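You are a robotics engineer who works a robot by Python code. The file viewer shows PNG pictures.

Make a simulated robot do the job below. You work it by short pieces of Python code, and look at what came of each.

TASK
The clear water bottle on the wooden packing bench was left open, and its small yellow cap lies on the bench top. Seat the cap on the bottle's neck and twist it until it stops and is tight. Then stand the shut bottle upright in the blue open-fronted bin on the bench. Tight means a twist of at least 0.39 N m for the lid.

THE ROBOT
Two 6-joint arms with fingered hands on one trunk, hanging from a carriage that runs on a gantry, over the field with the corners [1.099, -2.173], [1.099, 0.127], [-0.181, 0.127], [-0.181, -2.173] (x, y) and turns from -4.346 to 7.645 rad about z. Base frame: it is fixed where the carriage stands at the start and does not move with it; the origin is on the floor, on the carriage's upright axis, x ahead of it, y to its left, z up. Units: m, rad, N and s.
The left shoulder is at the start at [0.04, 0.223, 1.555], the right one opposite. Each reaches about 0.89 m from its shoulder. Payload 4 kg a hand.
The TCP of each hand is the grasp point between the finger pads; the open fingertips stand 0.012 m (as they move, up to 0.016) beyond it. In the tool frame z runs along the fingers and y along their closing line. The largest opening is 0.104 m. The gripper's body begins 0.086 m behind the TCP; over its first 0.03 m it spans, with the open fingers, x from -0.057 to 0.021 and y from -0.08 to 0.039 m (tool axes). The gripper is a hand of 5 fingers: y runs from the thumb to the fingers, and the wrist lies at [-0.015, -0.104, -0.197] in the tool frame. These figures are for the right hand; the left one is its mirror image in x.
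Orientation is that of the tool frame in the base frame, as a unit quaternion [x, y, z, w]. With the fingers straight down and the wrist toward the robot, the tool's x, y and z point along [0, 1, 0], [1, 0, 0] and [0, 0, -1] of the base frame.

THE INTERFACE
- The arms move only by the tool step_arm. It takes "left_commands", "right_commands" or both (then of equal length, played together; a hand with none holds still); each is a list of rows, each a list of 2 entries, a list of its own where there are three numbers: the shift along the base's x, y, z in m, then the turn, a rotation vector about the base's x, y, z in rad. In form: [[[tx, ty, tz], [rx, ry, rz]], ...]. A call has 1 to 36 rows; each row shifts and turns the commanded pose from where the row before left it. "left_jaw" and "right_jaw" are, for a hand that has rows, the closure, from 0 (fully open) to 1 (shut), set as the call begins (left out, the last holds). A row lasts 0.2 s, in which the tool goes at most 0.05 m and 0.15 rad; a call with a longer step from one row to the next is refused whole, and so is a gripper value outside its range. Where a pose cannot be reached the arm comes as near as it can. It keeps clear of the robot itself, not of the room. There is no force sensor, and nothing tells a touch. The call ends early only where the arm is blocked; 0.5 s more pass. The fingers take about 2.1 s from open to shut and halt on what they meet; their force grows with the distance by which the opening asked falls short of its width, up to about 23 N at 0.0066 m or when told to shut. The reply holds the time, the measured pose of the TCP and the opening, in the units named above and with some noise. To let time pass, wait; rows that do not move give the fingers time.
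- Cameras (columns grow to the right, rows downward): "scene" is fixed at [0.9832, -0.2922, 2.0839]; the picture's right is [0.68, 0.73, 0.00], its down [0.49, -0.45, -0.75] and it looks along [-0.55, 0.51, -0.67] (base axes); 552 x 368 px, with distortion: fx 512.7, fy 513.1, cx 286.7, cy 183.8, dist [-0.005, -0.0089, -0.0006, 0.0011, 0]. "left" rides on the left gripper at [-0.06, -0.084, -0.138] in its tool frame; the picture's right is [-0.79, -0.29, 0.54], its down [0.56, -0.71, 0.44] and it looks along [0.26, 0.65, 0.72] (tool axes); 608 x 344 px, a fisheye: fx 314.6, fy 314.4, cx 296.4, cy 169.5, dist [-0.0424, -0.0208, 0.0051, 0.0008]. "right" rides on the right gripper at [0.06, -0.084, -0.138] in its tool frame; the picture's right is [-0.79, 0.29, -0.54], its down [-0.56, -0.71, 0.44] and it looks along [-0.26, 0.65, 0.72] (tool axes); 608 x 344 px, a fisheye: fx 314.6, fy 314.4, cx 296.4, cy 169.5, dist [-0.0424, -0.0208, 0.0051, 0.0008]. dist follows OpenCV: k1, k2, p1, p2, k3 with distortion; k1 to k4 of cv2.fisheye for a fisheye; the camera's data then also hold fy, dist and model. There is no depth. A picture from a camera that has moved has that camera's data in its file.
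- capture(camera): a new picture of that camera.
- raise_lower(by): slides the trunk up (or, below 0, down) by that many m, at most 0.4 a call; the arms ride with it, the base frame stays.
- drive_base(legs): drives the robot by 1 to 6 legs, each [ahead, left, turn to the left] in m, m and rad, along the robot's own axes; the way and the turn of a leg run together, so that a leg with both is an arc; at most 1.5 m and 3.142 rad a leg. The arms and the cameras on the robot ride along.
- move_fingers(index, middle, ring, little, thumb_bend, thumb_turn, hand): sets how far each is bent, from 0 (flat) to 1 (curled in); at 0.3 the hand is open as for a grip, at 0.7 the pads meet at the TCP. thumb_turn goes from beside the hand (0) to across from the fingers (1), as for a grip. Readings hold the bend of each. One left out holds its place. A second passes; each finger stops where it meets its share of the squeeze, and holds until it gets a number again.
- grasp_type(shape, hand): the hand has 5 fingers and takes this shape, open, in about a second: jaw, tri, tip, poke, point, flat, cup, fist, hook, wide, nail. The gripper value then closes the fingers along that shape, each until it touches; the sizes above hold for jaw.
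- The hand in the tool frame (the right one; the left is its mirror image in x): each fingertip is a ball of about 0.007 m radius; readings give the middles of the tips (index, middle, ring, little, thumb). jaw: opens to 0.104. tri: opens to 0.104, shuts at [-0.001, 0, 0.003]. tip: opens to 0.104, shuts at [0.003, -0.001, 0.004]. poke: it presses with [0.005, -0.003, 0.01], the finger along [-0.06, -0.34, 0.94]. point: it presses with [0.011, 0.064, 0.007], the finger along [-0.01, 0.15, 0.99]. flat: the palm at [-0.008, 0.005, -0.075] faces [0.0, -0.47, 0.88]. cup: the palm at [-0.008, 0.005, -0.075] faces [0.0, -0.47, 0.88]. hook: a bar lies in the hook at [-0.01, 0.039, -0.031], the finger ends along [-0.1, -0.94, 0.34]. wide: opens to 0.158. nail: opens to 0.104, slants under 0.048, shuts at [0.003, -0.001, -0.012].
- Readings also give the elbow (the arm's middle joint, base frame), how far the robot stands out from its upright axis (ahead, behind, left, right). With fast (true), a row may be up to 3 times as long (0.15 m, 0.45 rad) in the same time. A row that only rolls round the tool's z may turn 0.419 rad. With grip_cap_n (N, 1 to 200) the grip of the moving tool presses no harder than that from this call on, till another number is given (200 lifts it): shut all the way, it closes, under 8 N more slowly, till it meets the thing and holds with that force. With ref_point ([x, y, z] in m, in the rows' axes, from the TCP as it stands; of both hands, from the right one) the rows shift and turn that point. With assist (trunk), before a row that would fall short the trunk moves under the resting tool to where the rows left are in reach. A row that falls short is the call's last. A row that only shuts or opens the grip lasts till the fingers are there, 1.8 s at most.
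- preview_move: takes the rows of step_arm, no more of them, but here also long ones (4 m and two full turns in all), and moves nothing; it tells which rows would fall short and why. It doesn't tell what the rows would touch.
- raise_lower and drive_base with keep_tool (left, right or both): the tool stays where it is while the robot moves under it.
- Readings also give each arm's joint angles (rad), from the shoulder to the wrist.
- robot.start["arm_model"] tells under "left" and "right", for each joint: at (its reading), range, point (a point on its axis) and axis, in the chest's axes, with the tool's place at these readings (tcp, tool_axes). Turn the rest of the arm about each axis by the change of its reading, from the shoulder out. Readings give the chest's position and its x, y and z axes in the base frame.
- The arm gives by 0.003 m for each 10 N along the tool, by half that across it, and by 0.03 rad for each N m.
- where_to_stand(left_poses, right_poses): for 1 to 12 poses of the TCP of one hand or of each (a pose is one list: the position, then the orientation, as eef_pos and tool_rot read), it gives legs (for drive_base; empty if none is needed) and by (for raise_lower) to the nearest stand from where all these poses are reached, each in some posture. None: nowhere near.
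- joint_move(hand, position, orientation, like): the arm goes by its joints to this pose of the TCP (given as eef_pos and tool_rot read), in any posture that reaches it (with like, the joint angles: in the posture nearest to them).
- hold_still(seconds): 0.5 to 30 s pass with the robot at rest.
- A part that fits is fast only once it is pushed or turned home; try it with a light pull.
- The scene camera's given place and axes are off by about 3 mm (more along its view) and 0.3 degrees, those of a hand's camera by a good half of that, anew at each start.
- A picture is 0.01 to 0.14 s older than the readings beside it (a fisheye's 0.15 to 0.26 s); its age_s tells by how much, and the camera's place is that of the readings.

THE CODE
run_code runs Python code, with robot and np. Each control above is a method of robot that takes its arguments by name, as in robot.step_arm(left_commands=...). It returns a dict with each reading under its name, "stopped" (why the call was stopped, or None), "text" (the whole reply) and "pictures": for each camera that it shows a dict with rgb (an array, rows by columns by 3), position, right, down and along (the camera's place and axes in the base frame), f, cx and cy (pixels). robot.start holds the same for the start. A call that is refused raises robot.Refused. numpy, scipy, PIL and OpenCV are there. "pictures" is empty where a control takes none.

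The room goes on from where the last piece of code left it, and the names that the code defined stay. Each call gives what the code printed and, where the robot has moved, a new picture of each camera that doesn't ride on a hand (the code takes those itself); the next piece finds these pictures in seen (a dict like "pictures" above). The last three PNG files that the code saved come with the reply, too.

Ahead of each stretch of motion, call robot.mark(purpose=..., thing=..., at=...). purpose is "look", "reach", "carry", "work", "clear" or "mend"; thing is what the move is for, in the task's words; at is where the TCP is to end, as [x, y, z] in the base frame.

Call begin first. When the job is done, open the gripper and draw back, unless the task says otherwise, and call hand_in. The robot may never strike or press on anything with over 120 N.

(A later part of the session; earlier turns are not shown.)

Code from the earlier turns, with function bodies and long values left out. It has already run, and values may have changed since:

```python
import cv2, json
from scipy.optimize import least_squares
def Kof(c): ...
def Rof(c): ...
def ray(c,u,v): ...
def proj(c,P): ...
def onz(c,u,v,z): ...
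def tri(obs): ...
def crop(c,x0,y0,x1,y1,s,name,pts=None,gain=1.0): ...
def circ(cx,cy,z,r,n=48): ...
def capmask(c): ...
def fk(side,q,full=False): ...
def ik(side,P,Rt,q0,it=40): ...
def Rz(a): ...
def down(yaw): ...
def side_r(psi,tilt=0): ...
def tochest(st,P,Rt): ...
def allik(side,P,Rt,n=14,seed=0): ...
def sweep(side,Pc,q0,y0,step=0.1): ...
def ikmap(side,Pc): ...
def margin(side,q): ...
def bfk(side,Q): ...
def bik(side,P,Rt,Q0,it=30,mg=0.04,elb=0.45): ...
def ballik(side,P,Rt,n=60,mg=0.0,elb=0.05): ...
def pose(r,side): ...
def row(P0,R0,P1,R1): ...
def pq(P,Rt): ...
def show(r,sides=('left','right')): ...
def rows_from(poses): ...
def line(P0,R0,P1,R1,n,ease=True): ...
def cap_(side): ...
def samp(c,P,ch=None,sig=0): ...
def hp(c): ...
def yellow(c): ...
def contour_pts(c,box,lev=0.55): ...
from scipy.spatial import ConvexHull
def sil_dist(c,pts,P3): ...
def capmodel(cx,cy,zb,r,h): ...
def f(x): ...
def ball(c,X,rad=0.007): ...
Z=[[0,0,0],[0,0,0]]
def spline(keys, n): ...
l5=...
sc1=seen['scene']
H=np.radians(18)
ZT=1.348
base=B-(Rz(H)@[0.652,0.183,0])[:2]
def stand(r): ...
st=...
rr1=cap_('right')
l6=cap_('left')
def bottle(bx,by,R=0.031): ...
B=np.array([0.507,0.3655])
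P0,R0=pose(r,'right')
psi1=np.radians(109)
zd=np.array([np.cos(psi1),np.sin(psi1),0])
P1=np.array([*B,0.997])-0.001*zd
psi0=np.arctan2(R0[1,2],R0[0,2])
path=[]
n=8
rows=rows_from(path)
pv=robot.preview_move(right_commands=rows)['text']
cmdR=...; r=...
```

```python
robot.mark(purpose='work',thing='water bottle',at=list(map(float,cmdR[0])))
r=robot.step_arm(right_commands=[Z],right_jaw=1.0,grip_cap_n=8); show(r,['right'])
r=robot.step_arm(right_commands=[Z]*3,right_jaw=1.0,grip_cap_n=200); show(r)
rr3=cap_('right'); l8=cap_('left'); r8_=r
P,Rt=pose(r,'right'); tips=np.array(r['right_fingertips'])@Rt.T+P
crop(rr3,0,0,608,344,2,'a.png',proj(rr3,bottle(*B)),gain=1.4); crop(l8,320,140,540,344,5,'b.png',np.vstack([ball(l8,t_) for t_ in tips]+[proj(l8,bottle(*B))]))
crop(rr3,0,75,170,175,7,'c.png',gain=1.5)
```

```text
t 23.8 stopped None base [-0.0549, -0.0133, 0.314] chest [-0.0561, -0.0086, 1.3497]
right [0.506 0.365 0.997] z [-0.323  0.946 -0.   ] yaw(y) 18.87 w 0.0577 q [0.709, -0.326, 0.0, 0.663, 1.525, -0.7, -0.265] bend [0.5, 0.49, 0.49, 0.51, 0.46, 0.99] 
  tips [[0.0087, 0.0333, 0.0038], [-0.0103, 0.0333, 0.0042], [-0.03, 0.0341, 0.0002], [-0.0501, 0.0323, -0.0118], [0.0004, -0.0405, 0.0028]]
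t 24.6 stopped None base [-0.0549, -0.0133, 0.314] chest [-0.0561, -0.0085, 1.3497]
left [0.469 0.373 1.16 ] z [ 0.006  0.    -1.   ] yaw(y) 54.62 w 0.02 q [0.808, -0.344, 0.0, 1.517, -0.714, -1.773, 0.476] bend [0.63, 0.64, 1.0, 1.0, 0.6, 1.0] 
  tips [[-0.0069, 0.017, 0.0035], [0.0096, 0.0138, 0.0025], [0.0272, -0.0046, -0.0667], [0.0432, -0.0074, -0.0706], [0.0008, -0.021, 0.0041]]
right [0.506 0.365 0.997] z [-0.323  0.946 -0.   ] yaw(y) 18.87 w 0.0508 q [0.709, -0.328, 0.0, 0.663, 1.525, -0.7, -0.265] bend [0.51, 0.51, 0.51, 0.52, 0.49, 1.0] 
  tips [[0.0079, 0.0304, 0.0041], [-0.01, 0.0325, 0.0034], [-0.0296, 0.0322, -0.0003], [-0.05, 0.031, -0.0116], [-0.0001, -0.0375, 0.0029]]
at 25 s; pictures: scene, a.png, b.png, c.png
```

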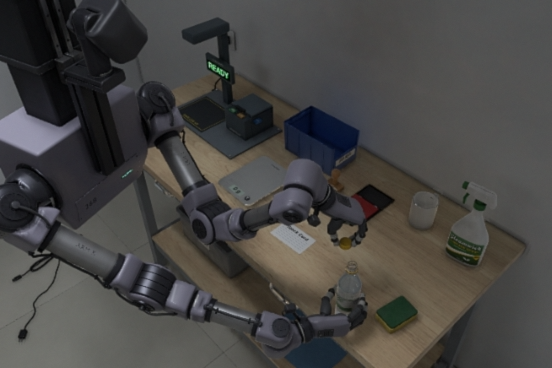

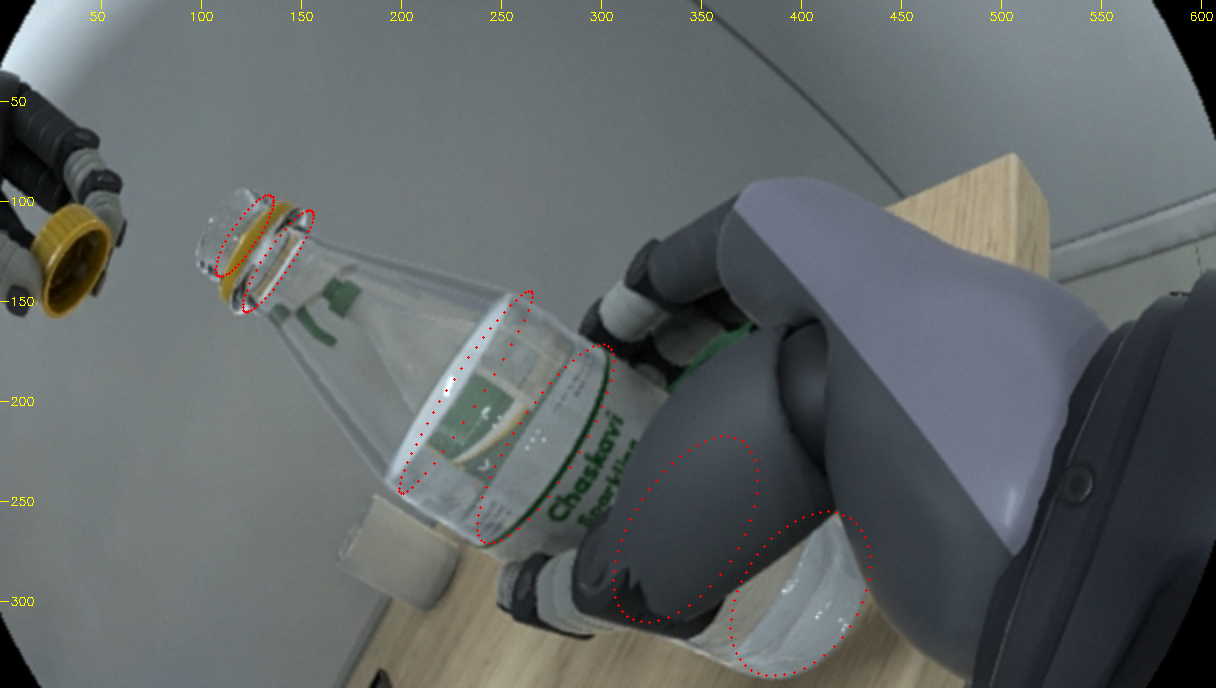

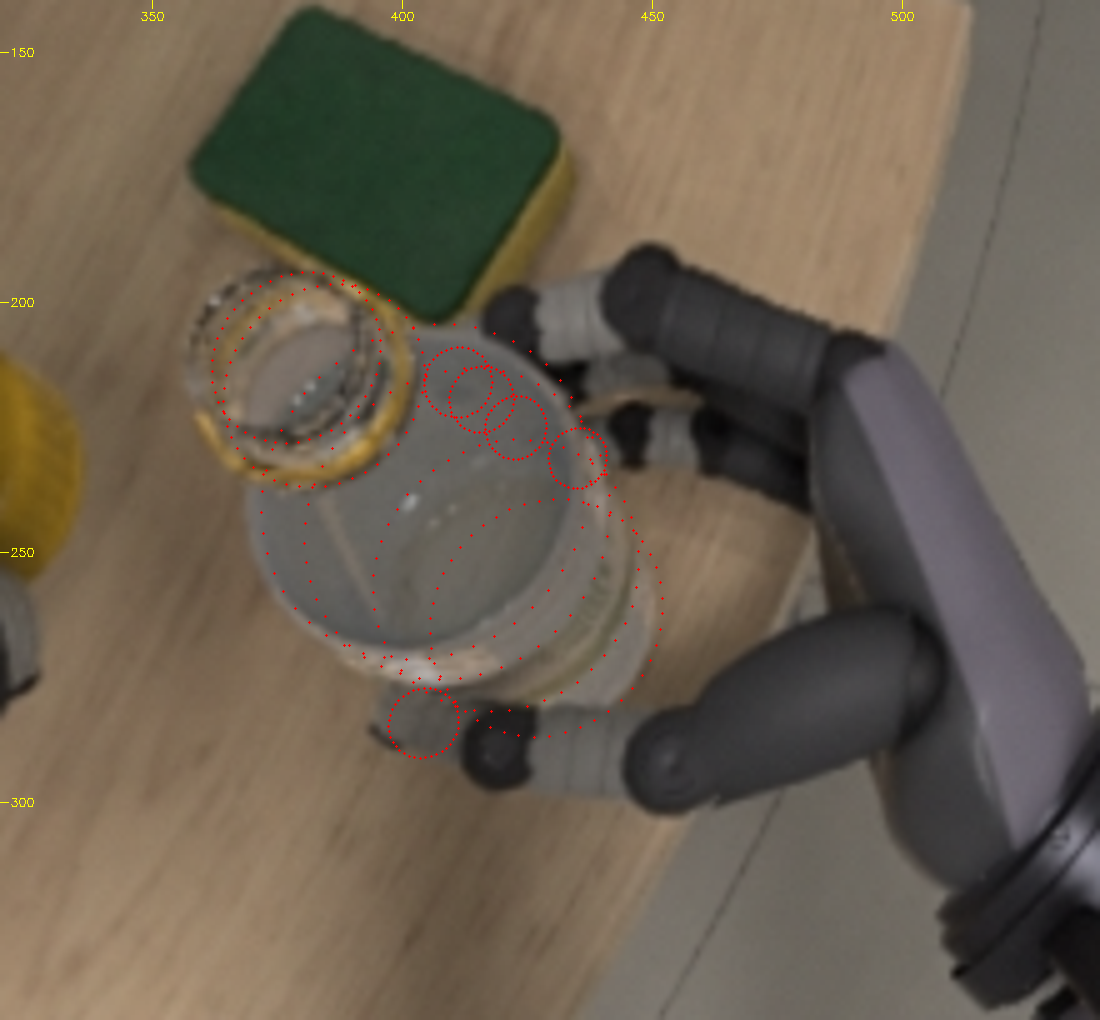

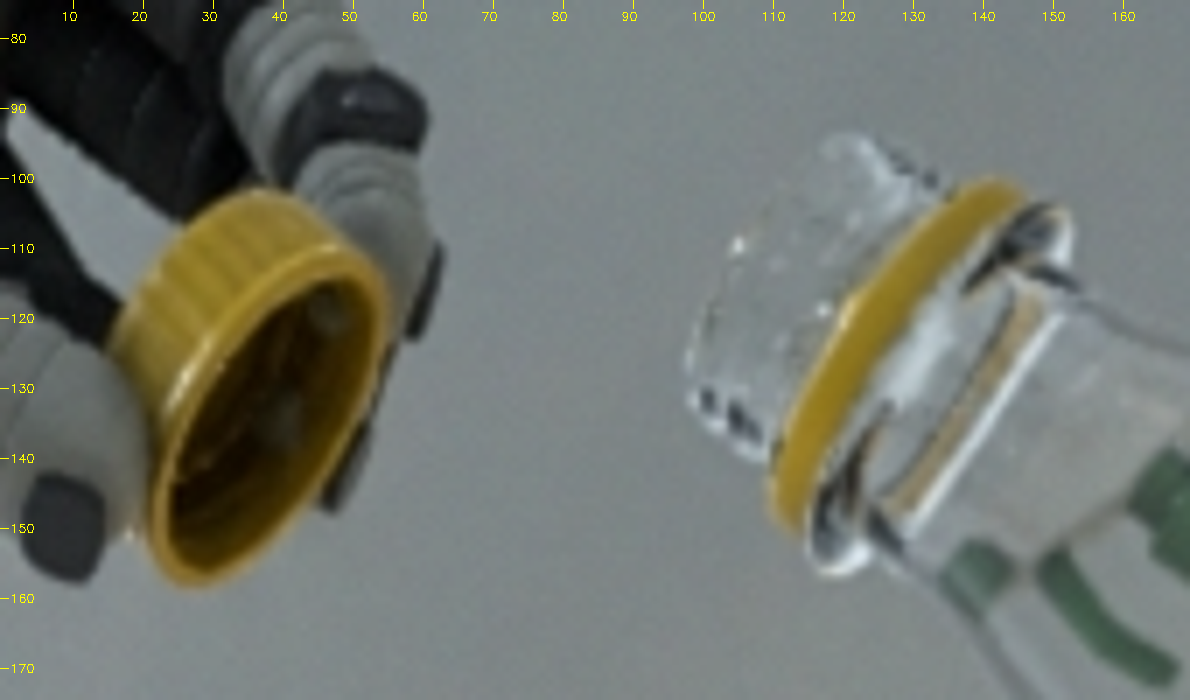

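```python
def ycont(c,box,lev,allc=False):
    x0,y0,x1,y1=box; y=yellow(c)[y0:y1,x0:x1]; s=8
    yy=cv2.resize(y,None,fx=s,fy=s,interpolation=cv2.INTER_LINEAR)
    cs,_=cv2.findContours((yy>lev).astype(np.uint8),cv2.RETR_EXTERNAL,cv2.CHAIN_APPROX_NONE)
    cc=np.vstack([c_[:,0,:] for c_ in cs if len(c_)>60]) if allc else max(cs,key=len)[:,0,:]
    cc=(cc[::5]+0.5)/s-0.5+[x0,y0]
    hu=ConvexHull(cc).equations; d=(cc@hu[:,:2].T+hu[:,2]).max(1)
    return cc[d>-0.35]
def cyl(c3,ax,r,h,bev=0.0,n=72):
    ax=np.array([ax[0],ax[1],1.]); ax/=np.linalg.norm(ax); a=np.cross([0,1,0],ax); a/=np.linalg.norm(a); b=np.cross(ax,a)
    t=np.linspace(0,2*np.pi,n,endpoint=False)[:,None]; e=np.cos(t)*a+np.sin(t)*b
    out=[c3+r*e,c3+r*e+ax*(h-bev)]
    if bev: out.append(c3+(r-bev)*e+ax*h)
    return np.vstack(out)
cr=ycont(rr3,(5,95,65,165),0.36); cl=ycont(l8,(270,195,345,262),0.6)
gr=ycont(rr3,(105,95,152,156),0.36); gl=ycont(l8,(352,188,408,242),0.5,True)
a=crop(rr3,0,75,170,175,7,'a.png',np.vstack([cr,gr]),gain=1.5)
a=crop(l8,265,175,415,275,8,'b.png',np.vstack([cl,gl]),gain=1.3)
```

```text
at 25 s; pictures: a.png, b.png
```

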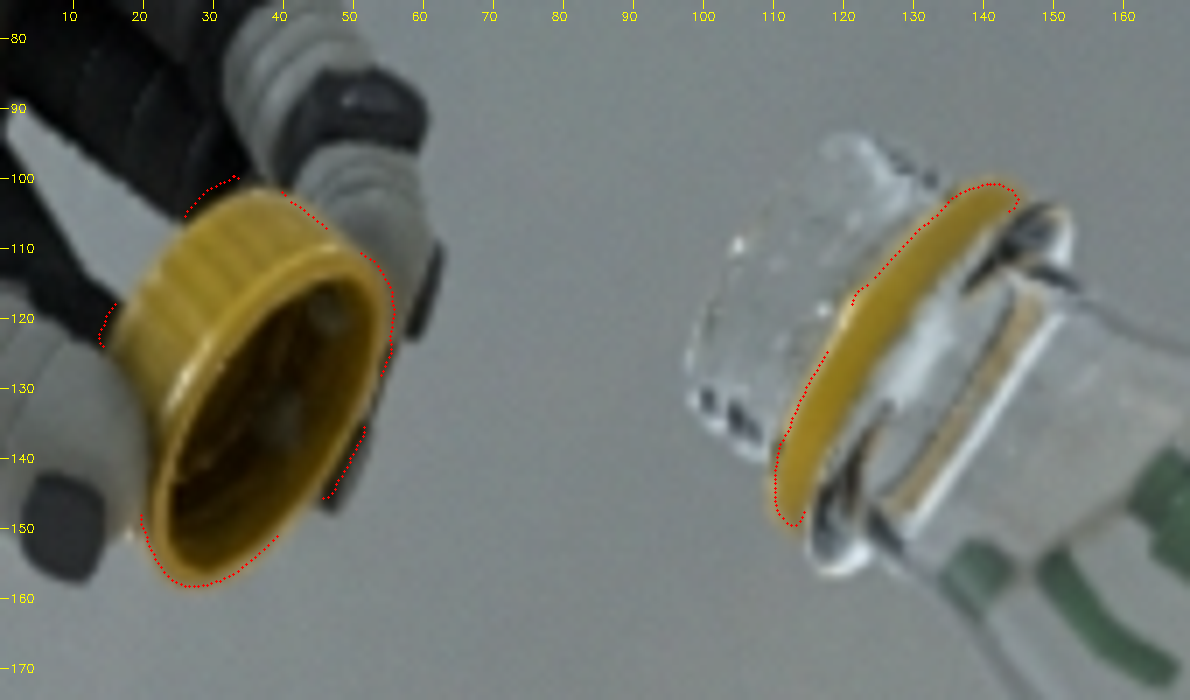

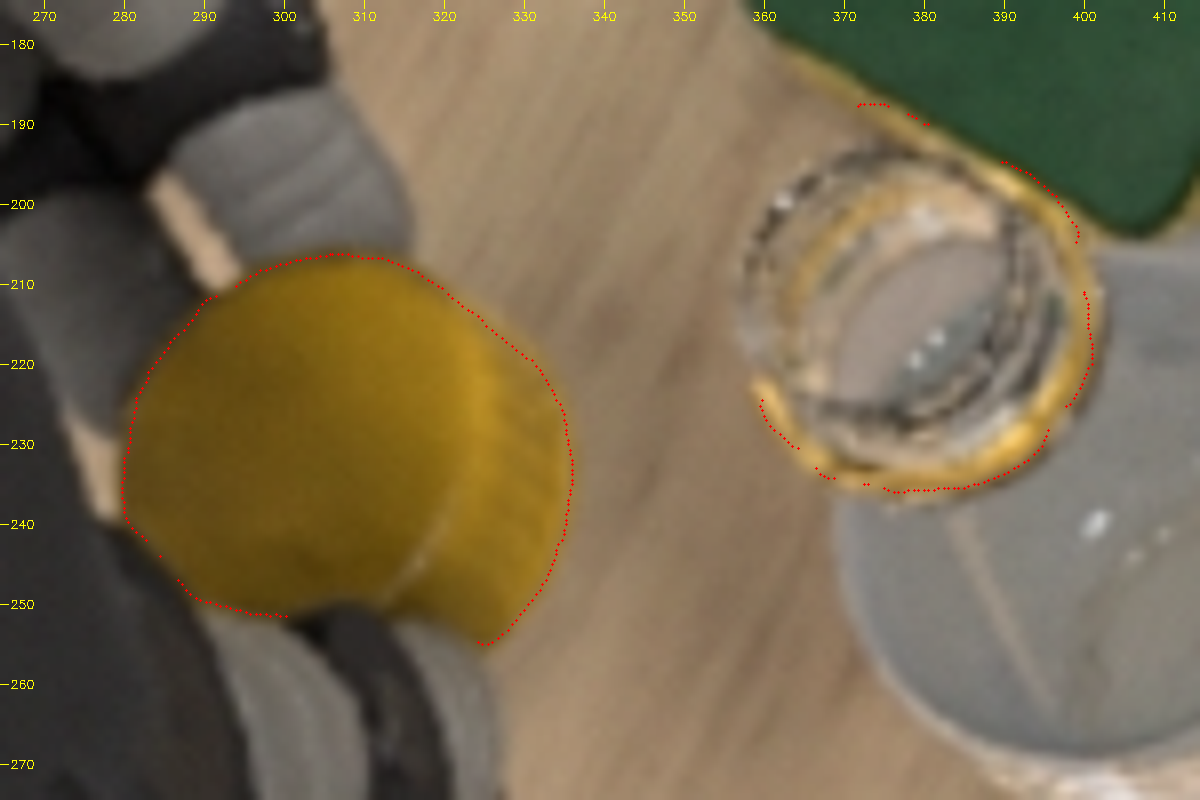

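```python
def chroma(c):
    f=c['rgb'].astype(float); return f[...,0]-f[...,2]
def contour(img,box,lev,hull=True,allc=False,below=False):
    x0,y0,x1,y1=box; s=8
    yy=cv2.resize(img[y0:y1,x0:x1],None,fx=s,fy=s,interpolation=cv2.INTER_LINEAR)
    cs,_=cv2.findContours(((yy<lev) if below else (yy>lev)).astype(np.uint8),cv2.RETR_LIST,cv2.CHAIN_APPROX_NONE)
    cs=[(c_[::5,0,:]+0.5)/s-0.5+[x0,y0] for c_ in sorted(cs,key=len,reverse=True) if len(c_)>60]
    if not hull: return cs
    cc=np.vstack(cs) if allc else cs[0]
    hu=ConvexHull(cc).equations; d=(cc@hu[:,:2].T+hu[:,2]).max(1)
    return cc[d>-0.35]
cr=contour(chroma(rr3),(5,95,65,165),33,allc=True); gr=contour(chroma(rr3),(105,95,152,156),33)
inn=[c_ for c_ in contour(rr3['rgb'][...,0].astype(float),(15,105,60,162),55,hull=False,below=True) if abs(c_[:,0].mean()-38)<4 and abs(c_[:,1].mean()-135)<5][0]
cl2=cl[~((cl[:,1]>238)&(cl[:,0]<326))]; gl2=gl[gl[:,1]>195]
def fcap(x):
    c3=x[:3]; M=cyl(c3,x[3:5],x[5],x[6],0.0012)
    return np.r_[sil_dist(rr3,cr,M),sil_dist(l8,cl2,M),sil_dist(rr3,inn,cyl(c3,x[3:5],x[7],1e-5))]
sc_=least_squares(fcap,[0.469,0.373,1.148,0,0,0.015,0.0135,0.013],loss='soft_l1',f_scale=0.3,x_scale=[.001]*3+[.02,.02,.001,.001,.001]); print('cap',list(np.round(sc_.x,4)),np.abs(sc_.fun).mean())
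def fring(x):
    M=cyl(x[:3],(0,0),x[3],-0.003)
    return np.r_[sil_dist(rr3,gr[(gr[:,0]<144)&(gr[:,1]<149.5)],M),sil_dist(l8,gl2,M)]
sr_=least_squares(fring,[0.506,0.365,1.102,0.015],loss='soft_l1',f_scale=0.3,x_scale=0.001); print('ring top',list(np.round(sr_.x,4)),np.abs(sr_.fun).mean())
x=sc_.x; Mc=np.vstack([cyl(x[:3],x[3:5],x[5],x[6],0.0012),cyl(x[:3],x[3:5],x[7],0)]); y=sr_.x; Mr=np.vstack([cyl(y[:3],(0,0),y[3],-0.003),circ(y[0],y[1],y[2]+0.011,0.0125)])
crop(rr3,0,75,170,175,7,'a.png',proj(rr3,np.vstack([Mc,Mr])),gain=1.5)
crop(l8,265,175,415,275,8,'b.png',proj(l8,np.vstack([Mc,Mr])),gain=1.3)
P,Rt=pose(r8_,'left'); print('cap bottom in tool',Rt.T@(x[:3]-P),'axis',Rt.T@np.array([x[3],x[4],1]))
```

```text
cap [np.float64(0.4702), np.float64(0.3751), np.float64(1.1483), np.float64(0.0048), np.float64(-0.0082), np.float64(0.0152), np.float64(0.0123), np.float64(0.0134)] 0.36647278268129274
ring top [np.float64(0.506), np.float64(0.3661), np.float64(1.1011), np.float64(0.0155)] 0.5990204408416836
cap bottom in tool [0.    0.002 0.012] axis [-0.014 -0.    -1.   ]
at 25 s; pictures: a.png, b.png
```

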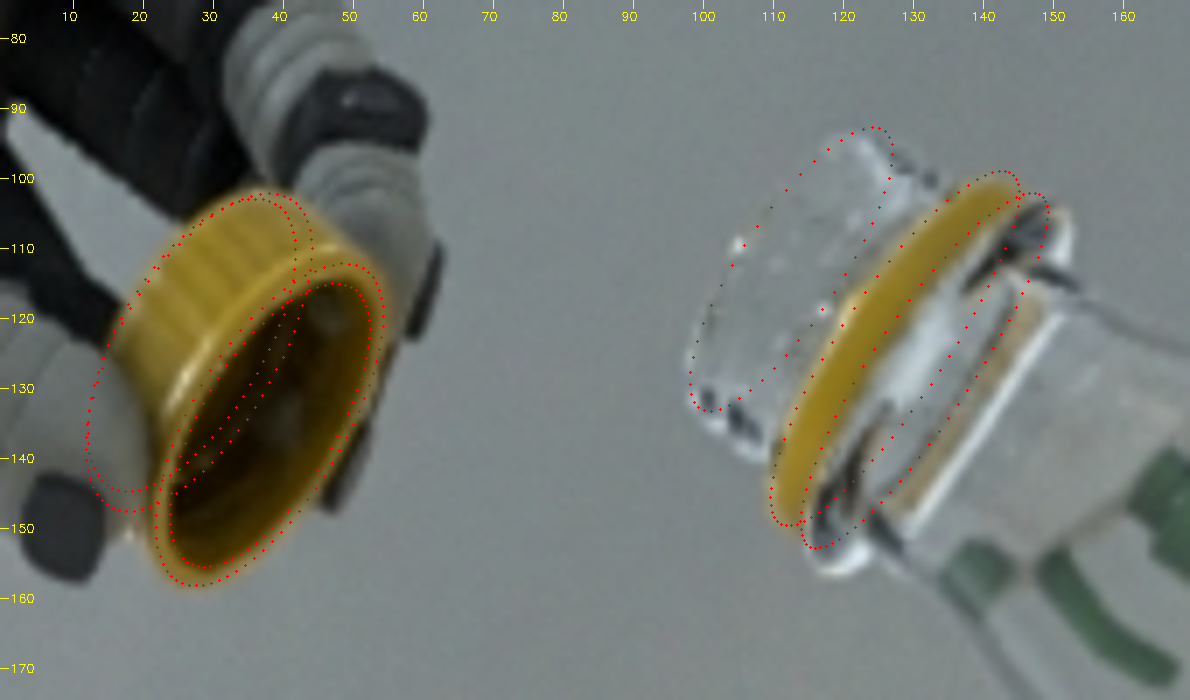

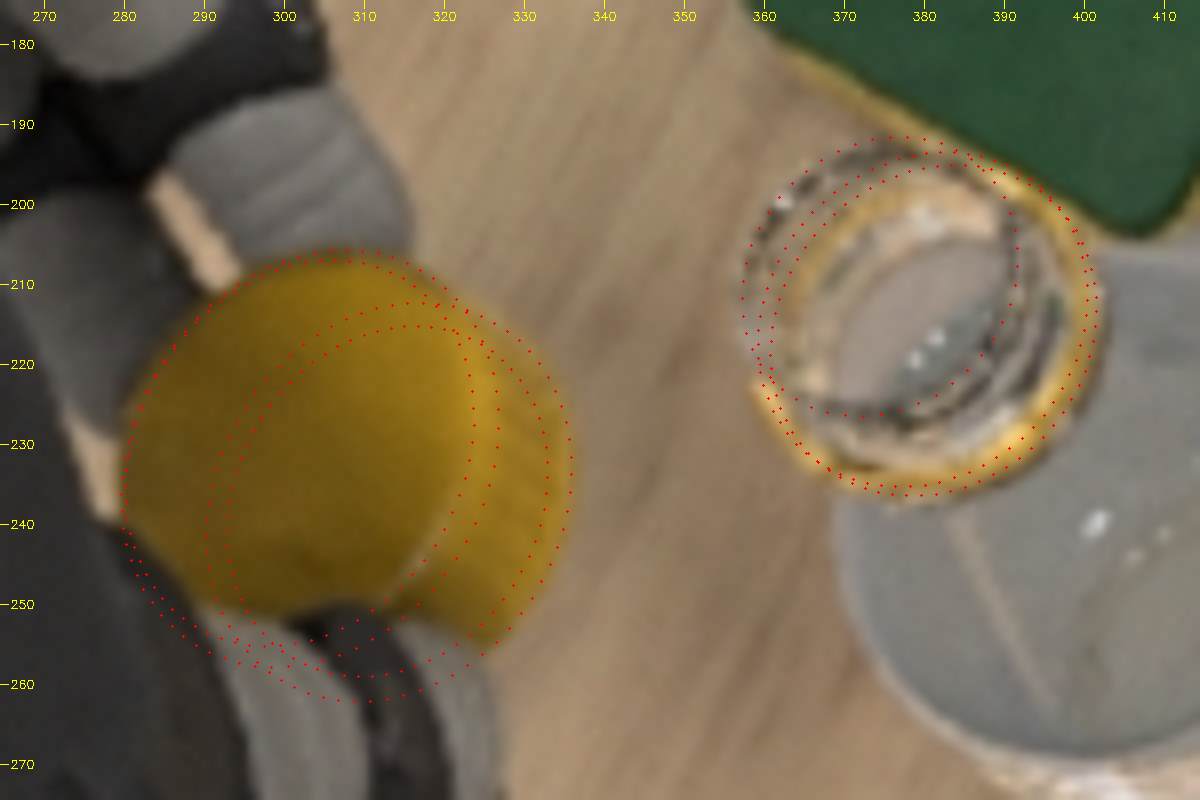

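```python
P0,R0=pose(r8_,'left'); o=np.array([-0.001,-0.001,0])
Y0=H+np.radians(85)
P1=P0+np.array([y[0]-x[0],y[1]-x[1],1.120-x[2]])-(down(Y0)-R0)@o
path=line(P0,R0,P1,down(Y0),8)
# keep height until nearly over the neck
for k in range(1,9):
    u=k/8; path[k]=(np.r_[path[k][0][:2],P0[2]+(P1[2]-P0[2])*u**1.6],path[k][1])
rows=rows_from(path)
pv=robot.preview_move(left_commands=rows+[[[0,0,-0.018],[0,0,0]]]+[[[0,0,0],[0,0,-np.radians(10)]]]*19)['text']; print(P1,pv)
pv=robot.preview_move(left_commands=rows)['text']
if pv.startswith('every row'):
    robot.mark(purpose='carry',thing='yellow cap',at=list(map(float,P1)))
    r=robot.step_arm(left_commands=rows); cmdL=path[-1]; show(r)
    rr4=cap_('right'); l9=cap_('left'); r9_=r
    crop(rr4,50,55,180,175,8,'a.png',gain=1.5); crop(l9,265,175,385,295,8,'b.png',gain=1.3)
```

```text
[0.504 0.363 1.132] every row is in reach
left fingertips at the last pose, as now bent (base frame): [[0.498, 0.346, 1.109], [0.515, 0.349, 1.11], [0.531, 0.369, 1.179], [0.547, 0.373, 1.184], [0.504, 0.385, 1.11]]
t 26.8 stopped None base [-0.0549, -0.0133, 0.314] chest [-0.0561, -0.0085, 1.3497]
left [0.504 0.365 1.132] z [-0.004  0.002 -1.   ] yaw(y) 103.10 w 0.0199 q [1.051, -0.349, 0.0, 0.845, -0.874, -1.941, 1.477] bend [0.62, 0.65, 1.0, 1.0, 0.6, 1.0] 
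  tips [[-0.0069, 0.017, 0.0035], [0.0096, 0.0138, 0.0025], [0.0272, -0.0046, -0.0667], [0.0432, -0.0074, -0.0706], [-0.0008, -0.021, 0.0027]]
right [0.506 0.365 0.997] z [-0.324  0.946  0.   ] yaw(y) 18.93 w 0.0507 q [0.709, -0.328, 0.0, 0.663, 1.527, -0.7, -0.265] bend [0.52, 0.51, 0.51, 0.53, 0.49, 1.0] 
  tips [[0.0079, 0.0304, 0.0041], [-0.0101, 0.0311, 0.0036], [-0.0296, 0.0322, -0.0003], [-0.0497, 0.0297, -0.012], [-0.0001, -0.0375, 0.0029]]
at 27 s; pictures: scene, a.png, b.png
```

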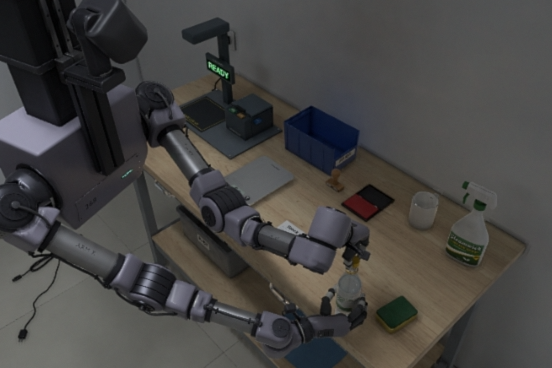

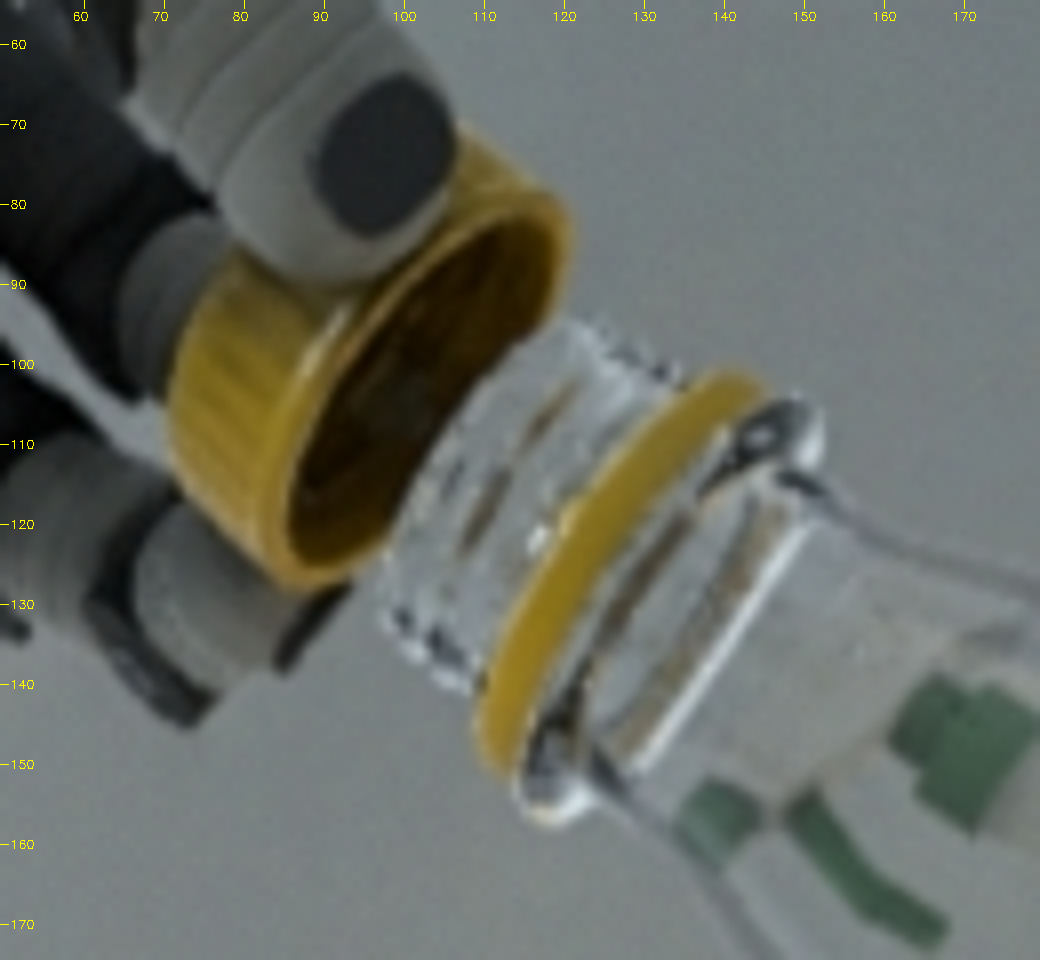

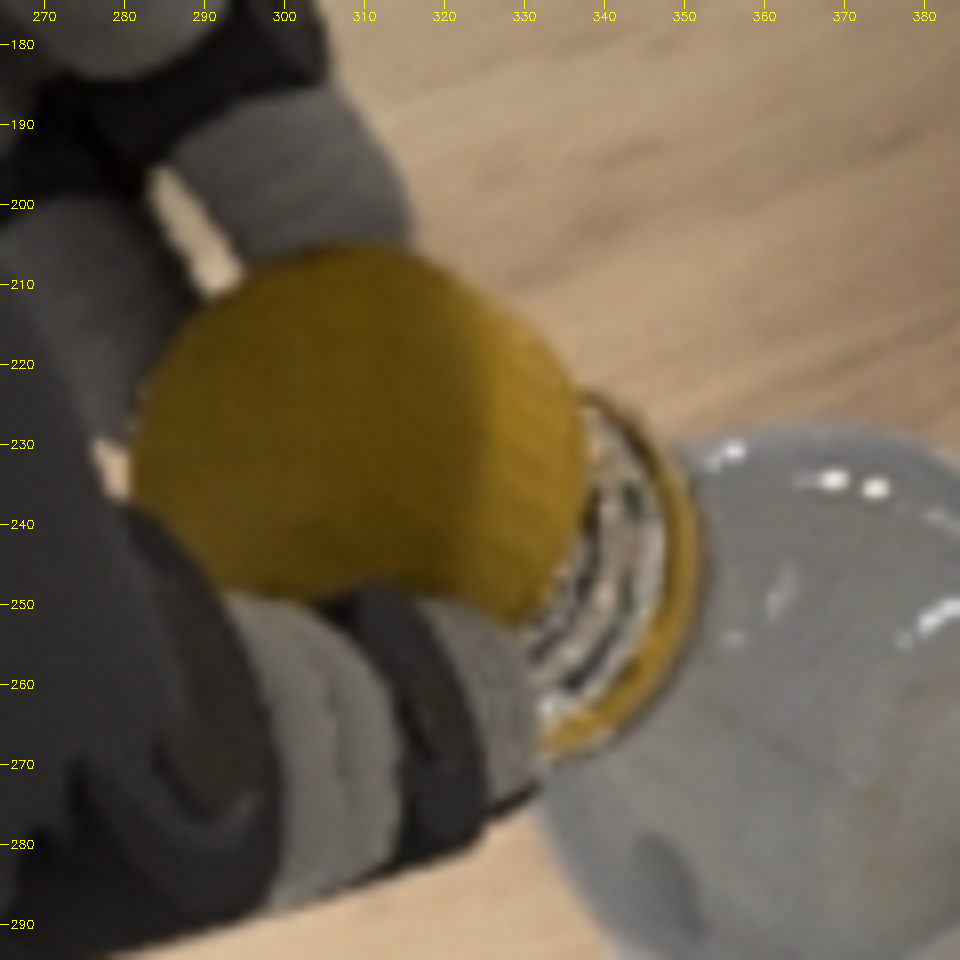

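```python
print(r['left_eef_pos'],list(cmdL[0]))
cr=contour(chroma(rr4),(65,65,125,132),30,allc=True); cr=cr[~((cr[:,1]<92)&(cr[:,0]<108))]; cr=cr[~((cr[:,0]>97)&(cr[:,1]>94))]
gr=contour(chroma(rr4),(105,97,152,156),33); gr=gr[(gr[:,0]<144)&(gr[:,1]<150)]
inn=[c_ for c_ in contour(rr4['rgb'][...,0].astype(float),(80,76,124,130),52,hull=False,below=True) if abs(c_[:,0].mean()-101)<5 and abs(c_[:,1].mean()-103)<6][0]
inn=inn[~((inn[:,0]>96)&(inn[:,1]>93)&((inn[:,0]-96)*30+(inn[:,1]-118)*20>-100))]
cl=ycont(l9,(272,195,339,256),0.6); cl2=cl[~((cl[:,1]>236)&(cl[:,0]<331))]; cl2=cl2[~((cl2[:,0]>336)&(cl2[:,1]<226))]
gl=ycont(l9,(325,220,360,275),0.5,True); gl2=gl[(gl[:,0]>340)|((gl[:,1]>266)&(gl[:,0]>335))]
def fcap(x):
    c3=x[:3]; M=cyl(c3,x[3:5],x[5],x[6],0.0012)
    return np.r_[sil_dist(rr4,cr,M),sil_dist(l9,cl2,M),sil_dist(rr4,inn,cyl(c3,x[3:5],x[7],1e-5))]
sc_=least_squares(fcap,[0.506,0.366,1.12,0,0,0.015,0.0125,0.013],loss='soft_l1',f_scale=0.3,x_scale=[.001]*3+[.02,.02,.001,.001,.001]); print('cap',np.round(sc_.x*1000,1),np.abs(sc_.fun).mean())
def fring(x):
    M=cyl(x[:3],(0,0),x[3],-0.003)
    return np.r_[sil_dist(rr4,gr,M),sil_dist(l9,gl2,M)]
sr_=least_squares(fring,[0.506,0.365,1.102,0.015],loss='soft_l1',f_scale=0.3,x_scale=0.001); print('ring top',np.round(sr_.x*1000,1),np.abs(sr_.fun).mean())
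x=sc_.x; Mc=np.vstack([cyl(x[:3],x[3:5],x[5],x[6],0.0012),cyl(x[:3],x[3:5],x[7],0)]); y=sr_.x; Mr=np.vstack([cyl(y[:3],(0,0),y[3],-0.003),circ(y[0],y[1],y[2]+0.011,0.0125)])
crop(rr4,50,55,180,175,8,'a.png',proj(rr4,np.vstack([Mc,Mr])),gain=1.5)
crop(l9,265,175,385,295,8,'b.png',proj(l9,np.vstack([Mc,Mr])),gain=1.3)
```

```text
[0.5039, 0.3646, 1.1324] [np.float64(0.5039353606507512), np.float64(0.3634700417015584), np.float64(1.1317041368071106)]
cap [ 505.8  365.3 1120.9    6.2  -39.6   14.7   12.9   14. ] 0.9793860476990465
ring top [ 504.4  364.1 1101.2   13.6] 0.41979349500603963
at 27 s; pictures: a.png, b.png
```

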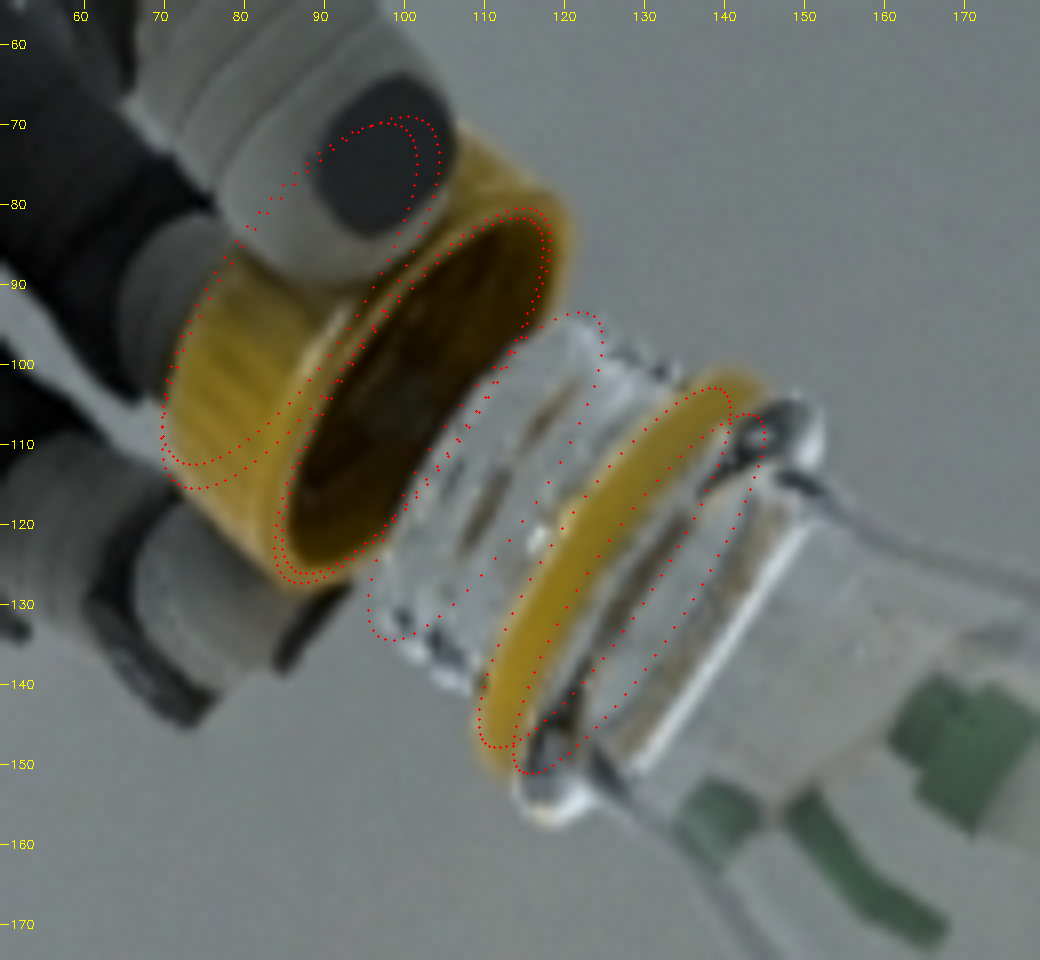

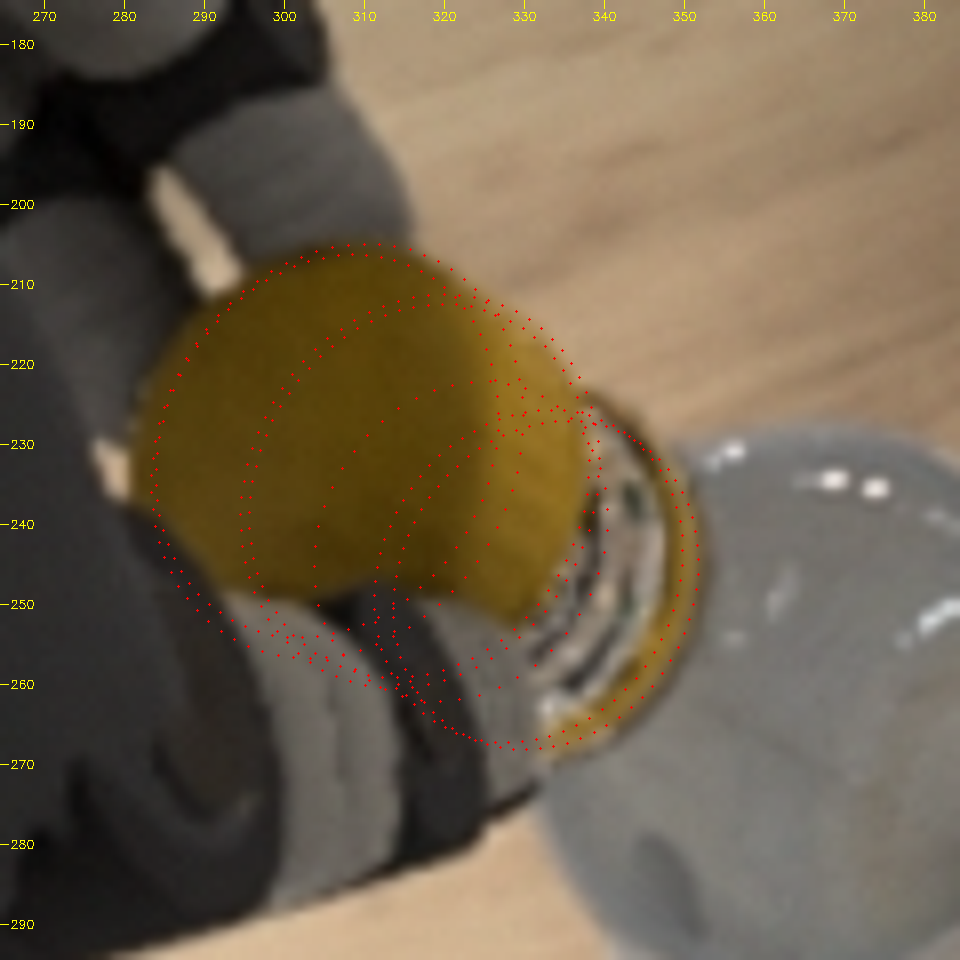

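```python
def shifted(c,d): 
    c2=dict(c); c2['position']=c['position']+d; return c2
def fj(v):
    c3=v[:3]; lc=shifted(l9,v[8:11]); M=cyl(c3,v[3:5],0.0152,0.0125,0.0012); Mr=cyl(v[5:8],(0,0),v[11],-0.003)
    return np.r_[sil_dist(rr4,cr,M),sil_dist(lc,cl2,M),sil_dist(rr4,inn,cyl(c3,v[3:5],0.0134,1e-5)),sil_dist(rr4,gr,Mr),sil_dist(lc,gl2,Mr),v[8:11]/0.002,(v[11]-0.0152)/0.0001]
sj=least_squares(fj,[0.506,0.366,1.12,0,0,0.506,0.366,1.101,0,0,0,0.0152],loss='soft_l1',f_scale=0.4,x_scale=[.001]*3+[.02,.02]+[.001]*7); v=sj.x; print(np.round(v*1000,1),np.abs(sj.fun).mean())
Mc=np.vstack([cyl(v[:3],v[3:5],0.0152,0.0125,0.0012),cyl(v[:3],v[3:5],0.0134,0)]); Mr=np.vstack([cyl(v[5:8],(0,0),v[11],-0.003),circ(v[5],v[6],v[7]+0.011,0.0125)])
crop(rr4,50,55,180,175,8,'a.png',proj(rr4,np.vstack([Mc,Mr])),gain=1.5)
crop(l9,265,175,385,295,8,'b.png',proj(shifted(l9,v[8:11]),np.vstack([Mc,Mr])),gain=1.3)
crop(rr4,50,55,180,175,8,'c.png',np.vstack([cr,gr,inn]),gain=1.5)
```

```text
[ 506.5  366.1 1120.9   27.3   21.2  505.2  366.1 1101.4    1.4    2.3   -1.9   14.7] 0.3404019731918082
at 27 s; pictures: a.png, b.png, c.png
```

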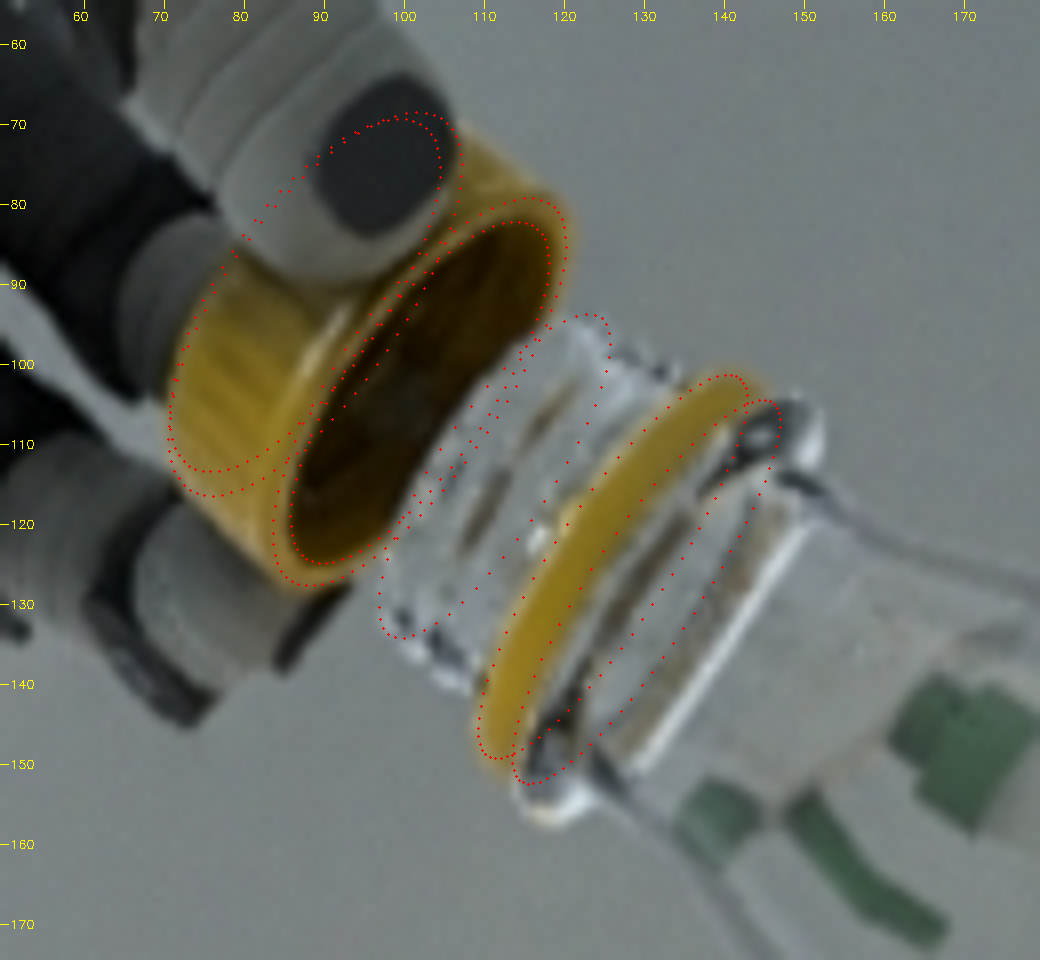

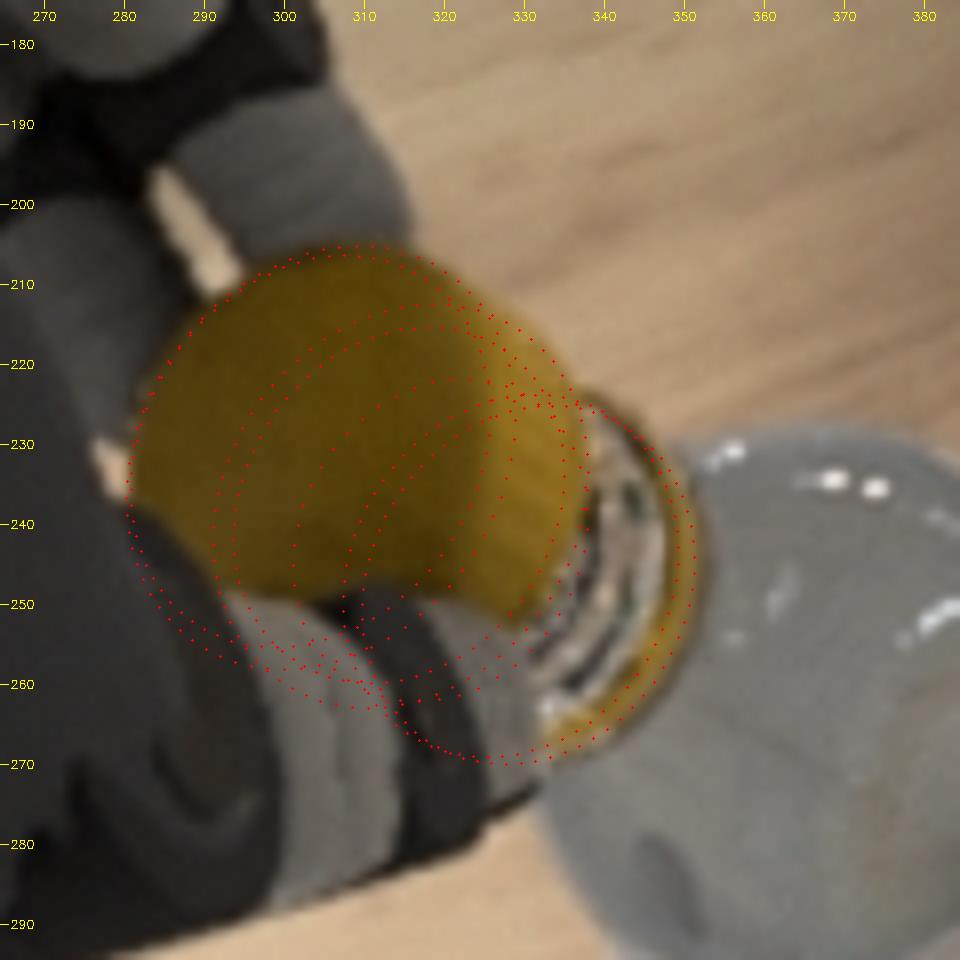

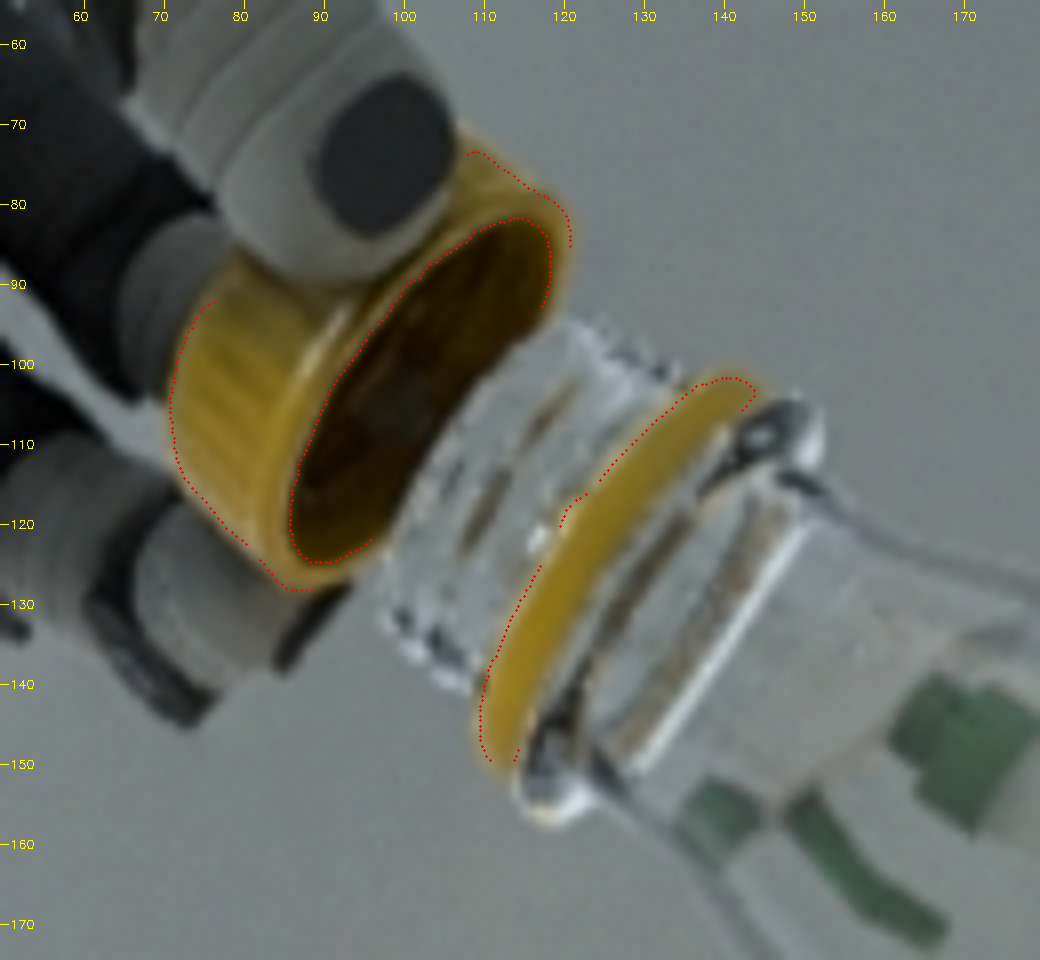

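```python
P1=cmdL[0]+np.array([-0.0011,0.0,-0.0165])
path=[cmdL,(cmdL[0]+[-0.0011,0,-0.004],cmdL[1]),(cmdL[0]+[-0.0011,0,-0.009],cmdL[1]),(cmdL[0]+[-0.0011,0,-0.013],cmdL[1]),(P1,cmdL[1])]
robot.mark(purpose='carry',thing='yellow cap',at=list(map(float,P1)))
r=robot.step_arm(left_commands=rows_from(path)); cmdL=path[-1]; show(r); print(r['left_eef_pos'],list(P1.round(4)))
rr5=cap_('right'); l10=cap_('left'); r10_=r
crop(rr5,50,55,180,175,8,'a.png',gain=1.5); crop(l10,265,175,385,295,8,'b.png',gain=1.3)
```

```text
t 28.1 stopped None base [-0.055, -0.0133, 0.314] chest [-0.056, -0.0084, 1.3498]
left [0.502 0.364 1.116] z [-0.002  0.002 -1.   ] yaw(y) 102.97 w 0.0199 q [1.025, -0.349, 0.0, 0.846, -0.876, -1.92, 1.491] bend [0.62, 0.65, 1.0, 1.0, 0.6, 1.0] 
  tips [[-0.0069, 0.017, 0.0035], [0.0096, 0.0138, 0.0025], [0.0272, -0.0046, -0.0667], [0.0432, -0.0074, -0.0706], [-0.0002, -0.0207, 0.0031]]
right [0.506 0.365 0.997] z [-0.324  0.946  0.   ] yaw(y) 18.93 w 0.0495 q [0.709, -0.326, 0.0, 0.661, 1.529, -0.7, -0.267] bend [0.51, 0.51, 0.51, 0.53, 0.51, 1.0] 
  tips [[0.0079, 0.0304, 0.0041], [-0.0101, 0.0311, 0.0036], [-0.0296, 0.0322, -0.0003], [-0.0497, 0.0297, -0.012], [-0.0001, -0.0375, 0.0029]]
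[0.5019, 0.3637, 1.1164] [np.float64(0.5028), np.float64(0.3635), np.float64(1.1152)]
at 28 s; pictures: scene, a.png, b.png
```

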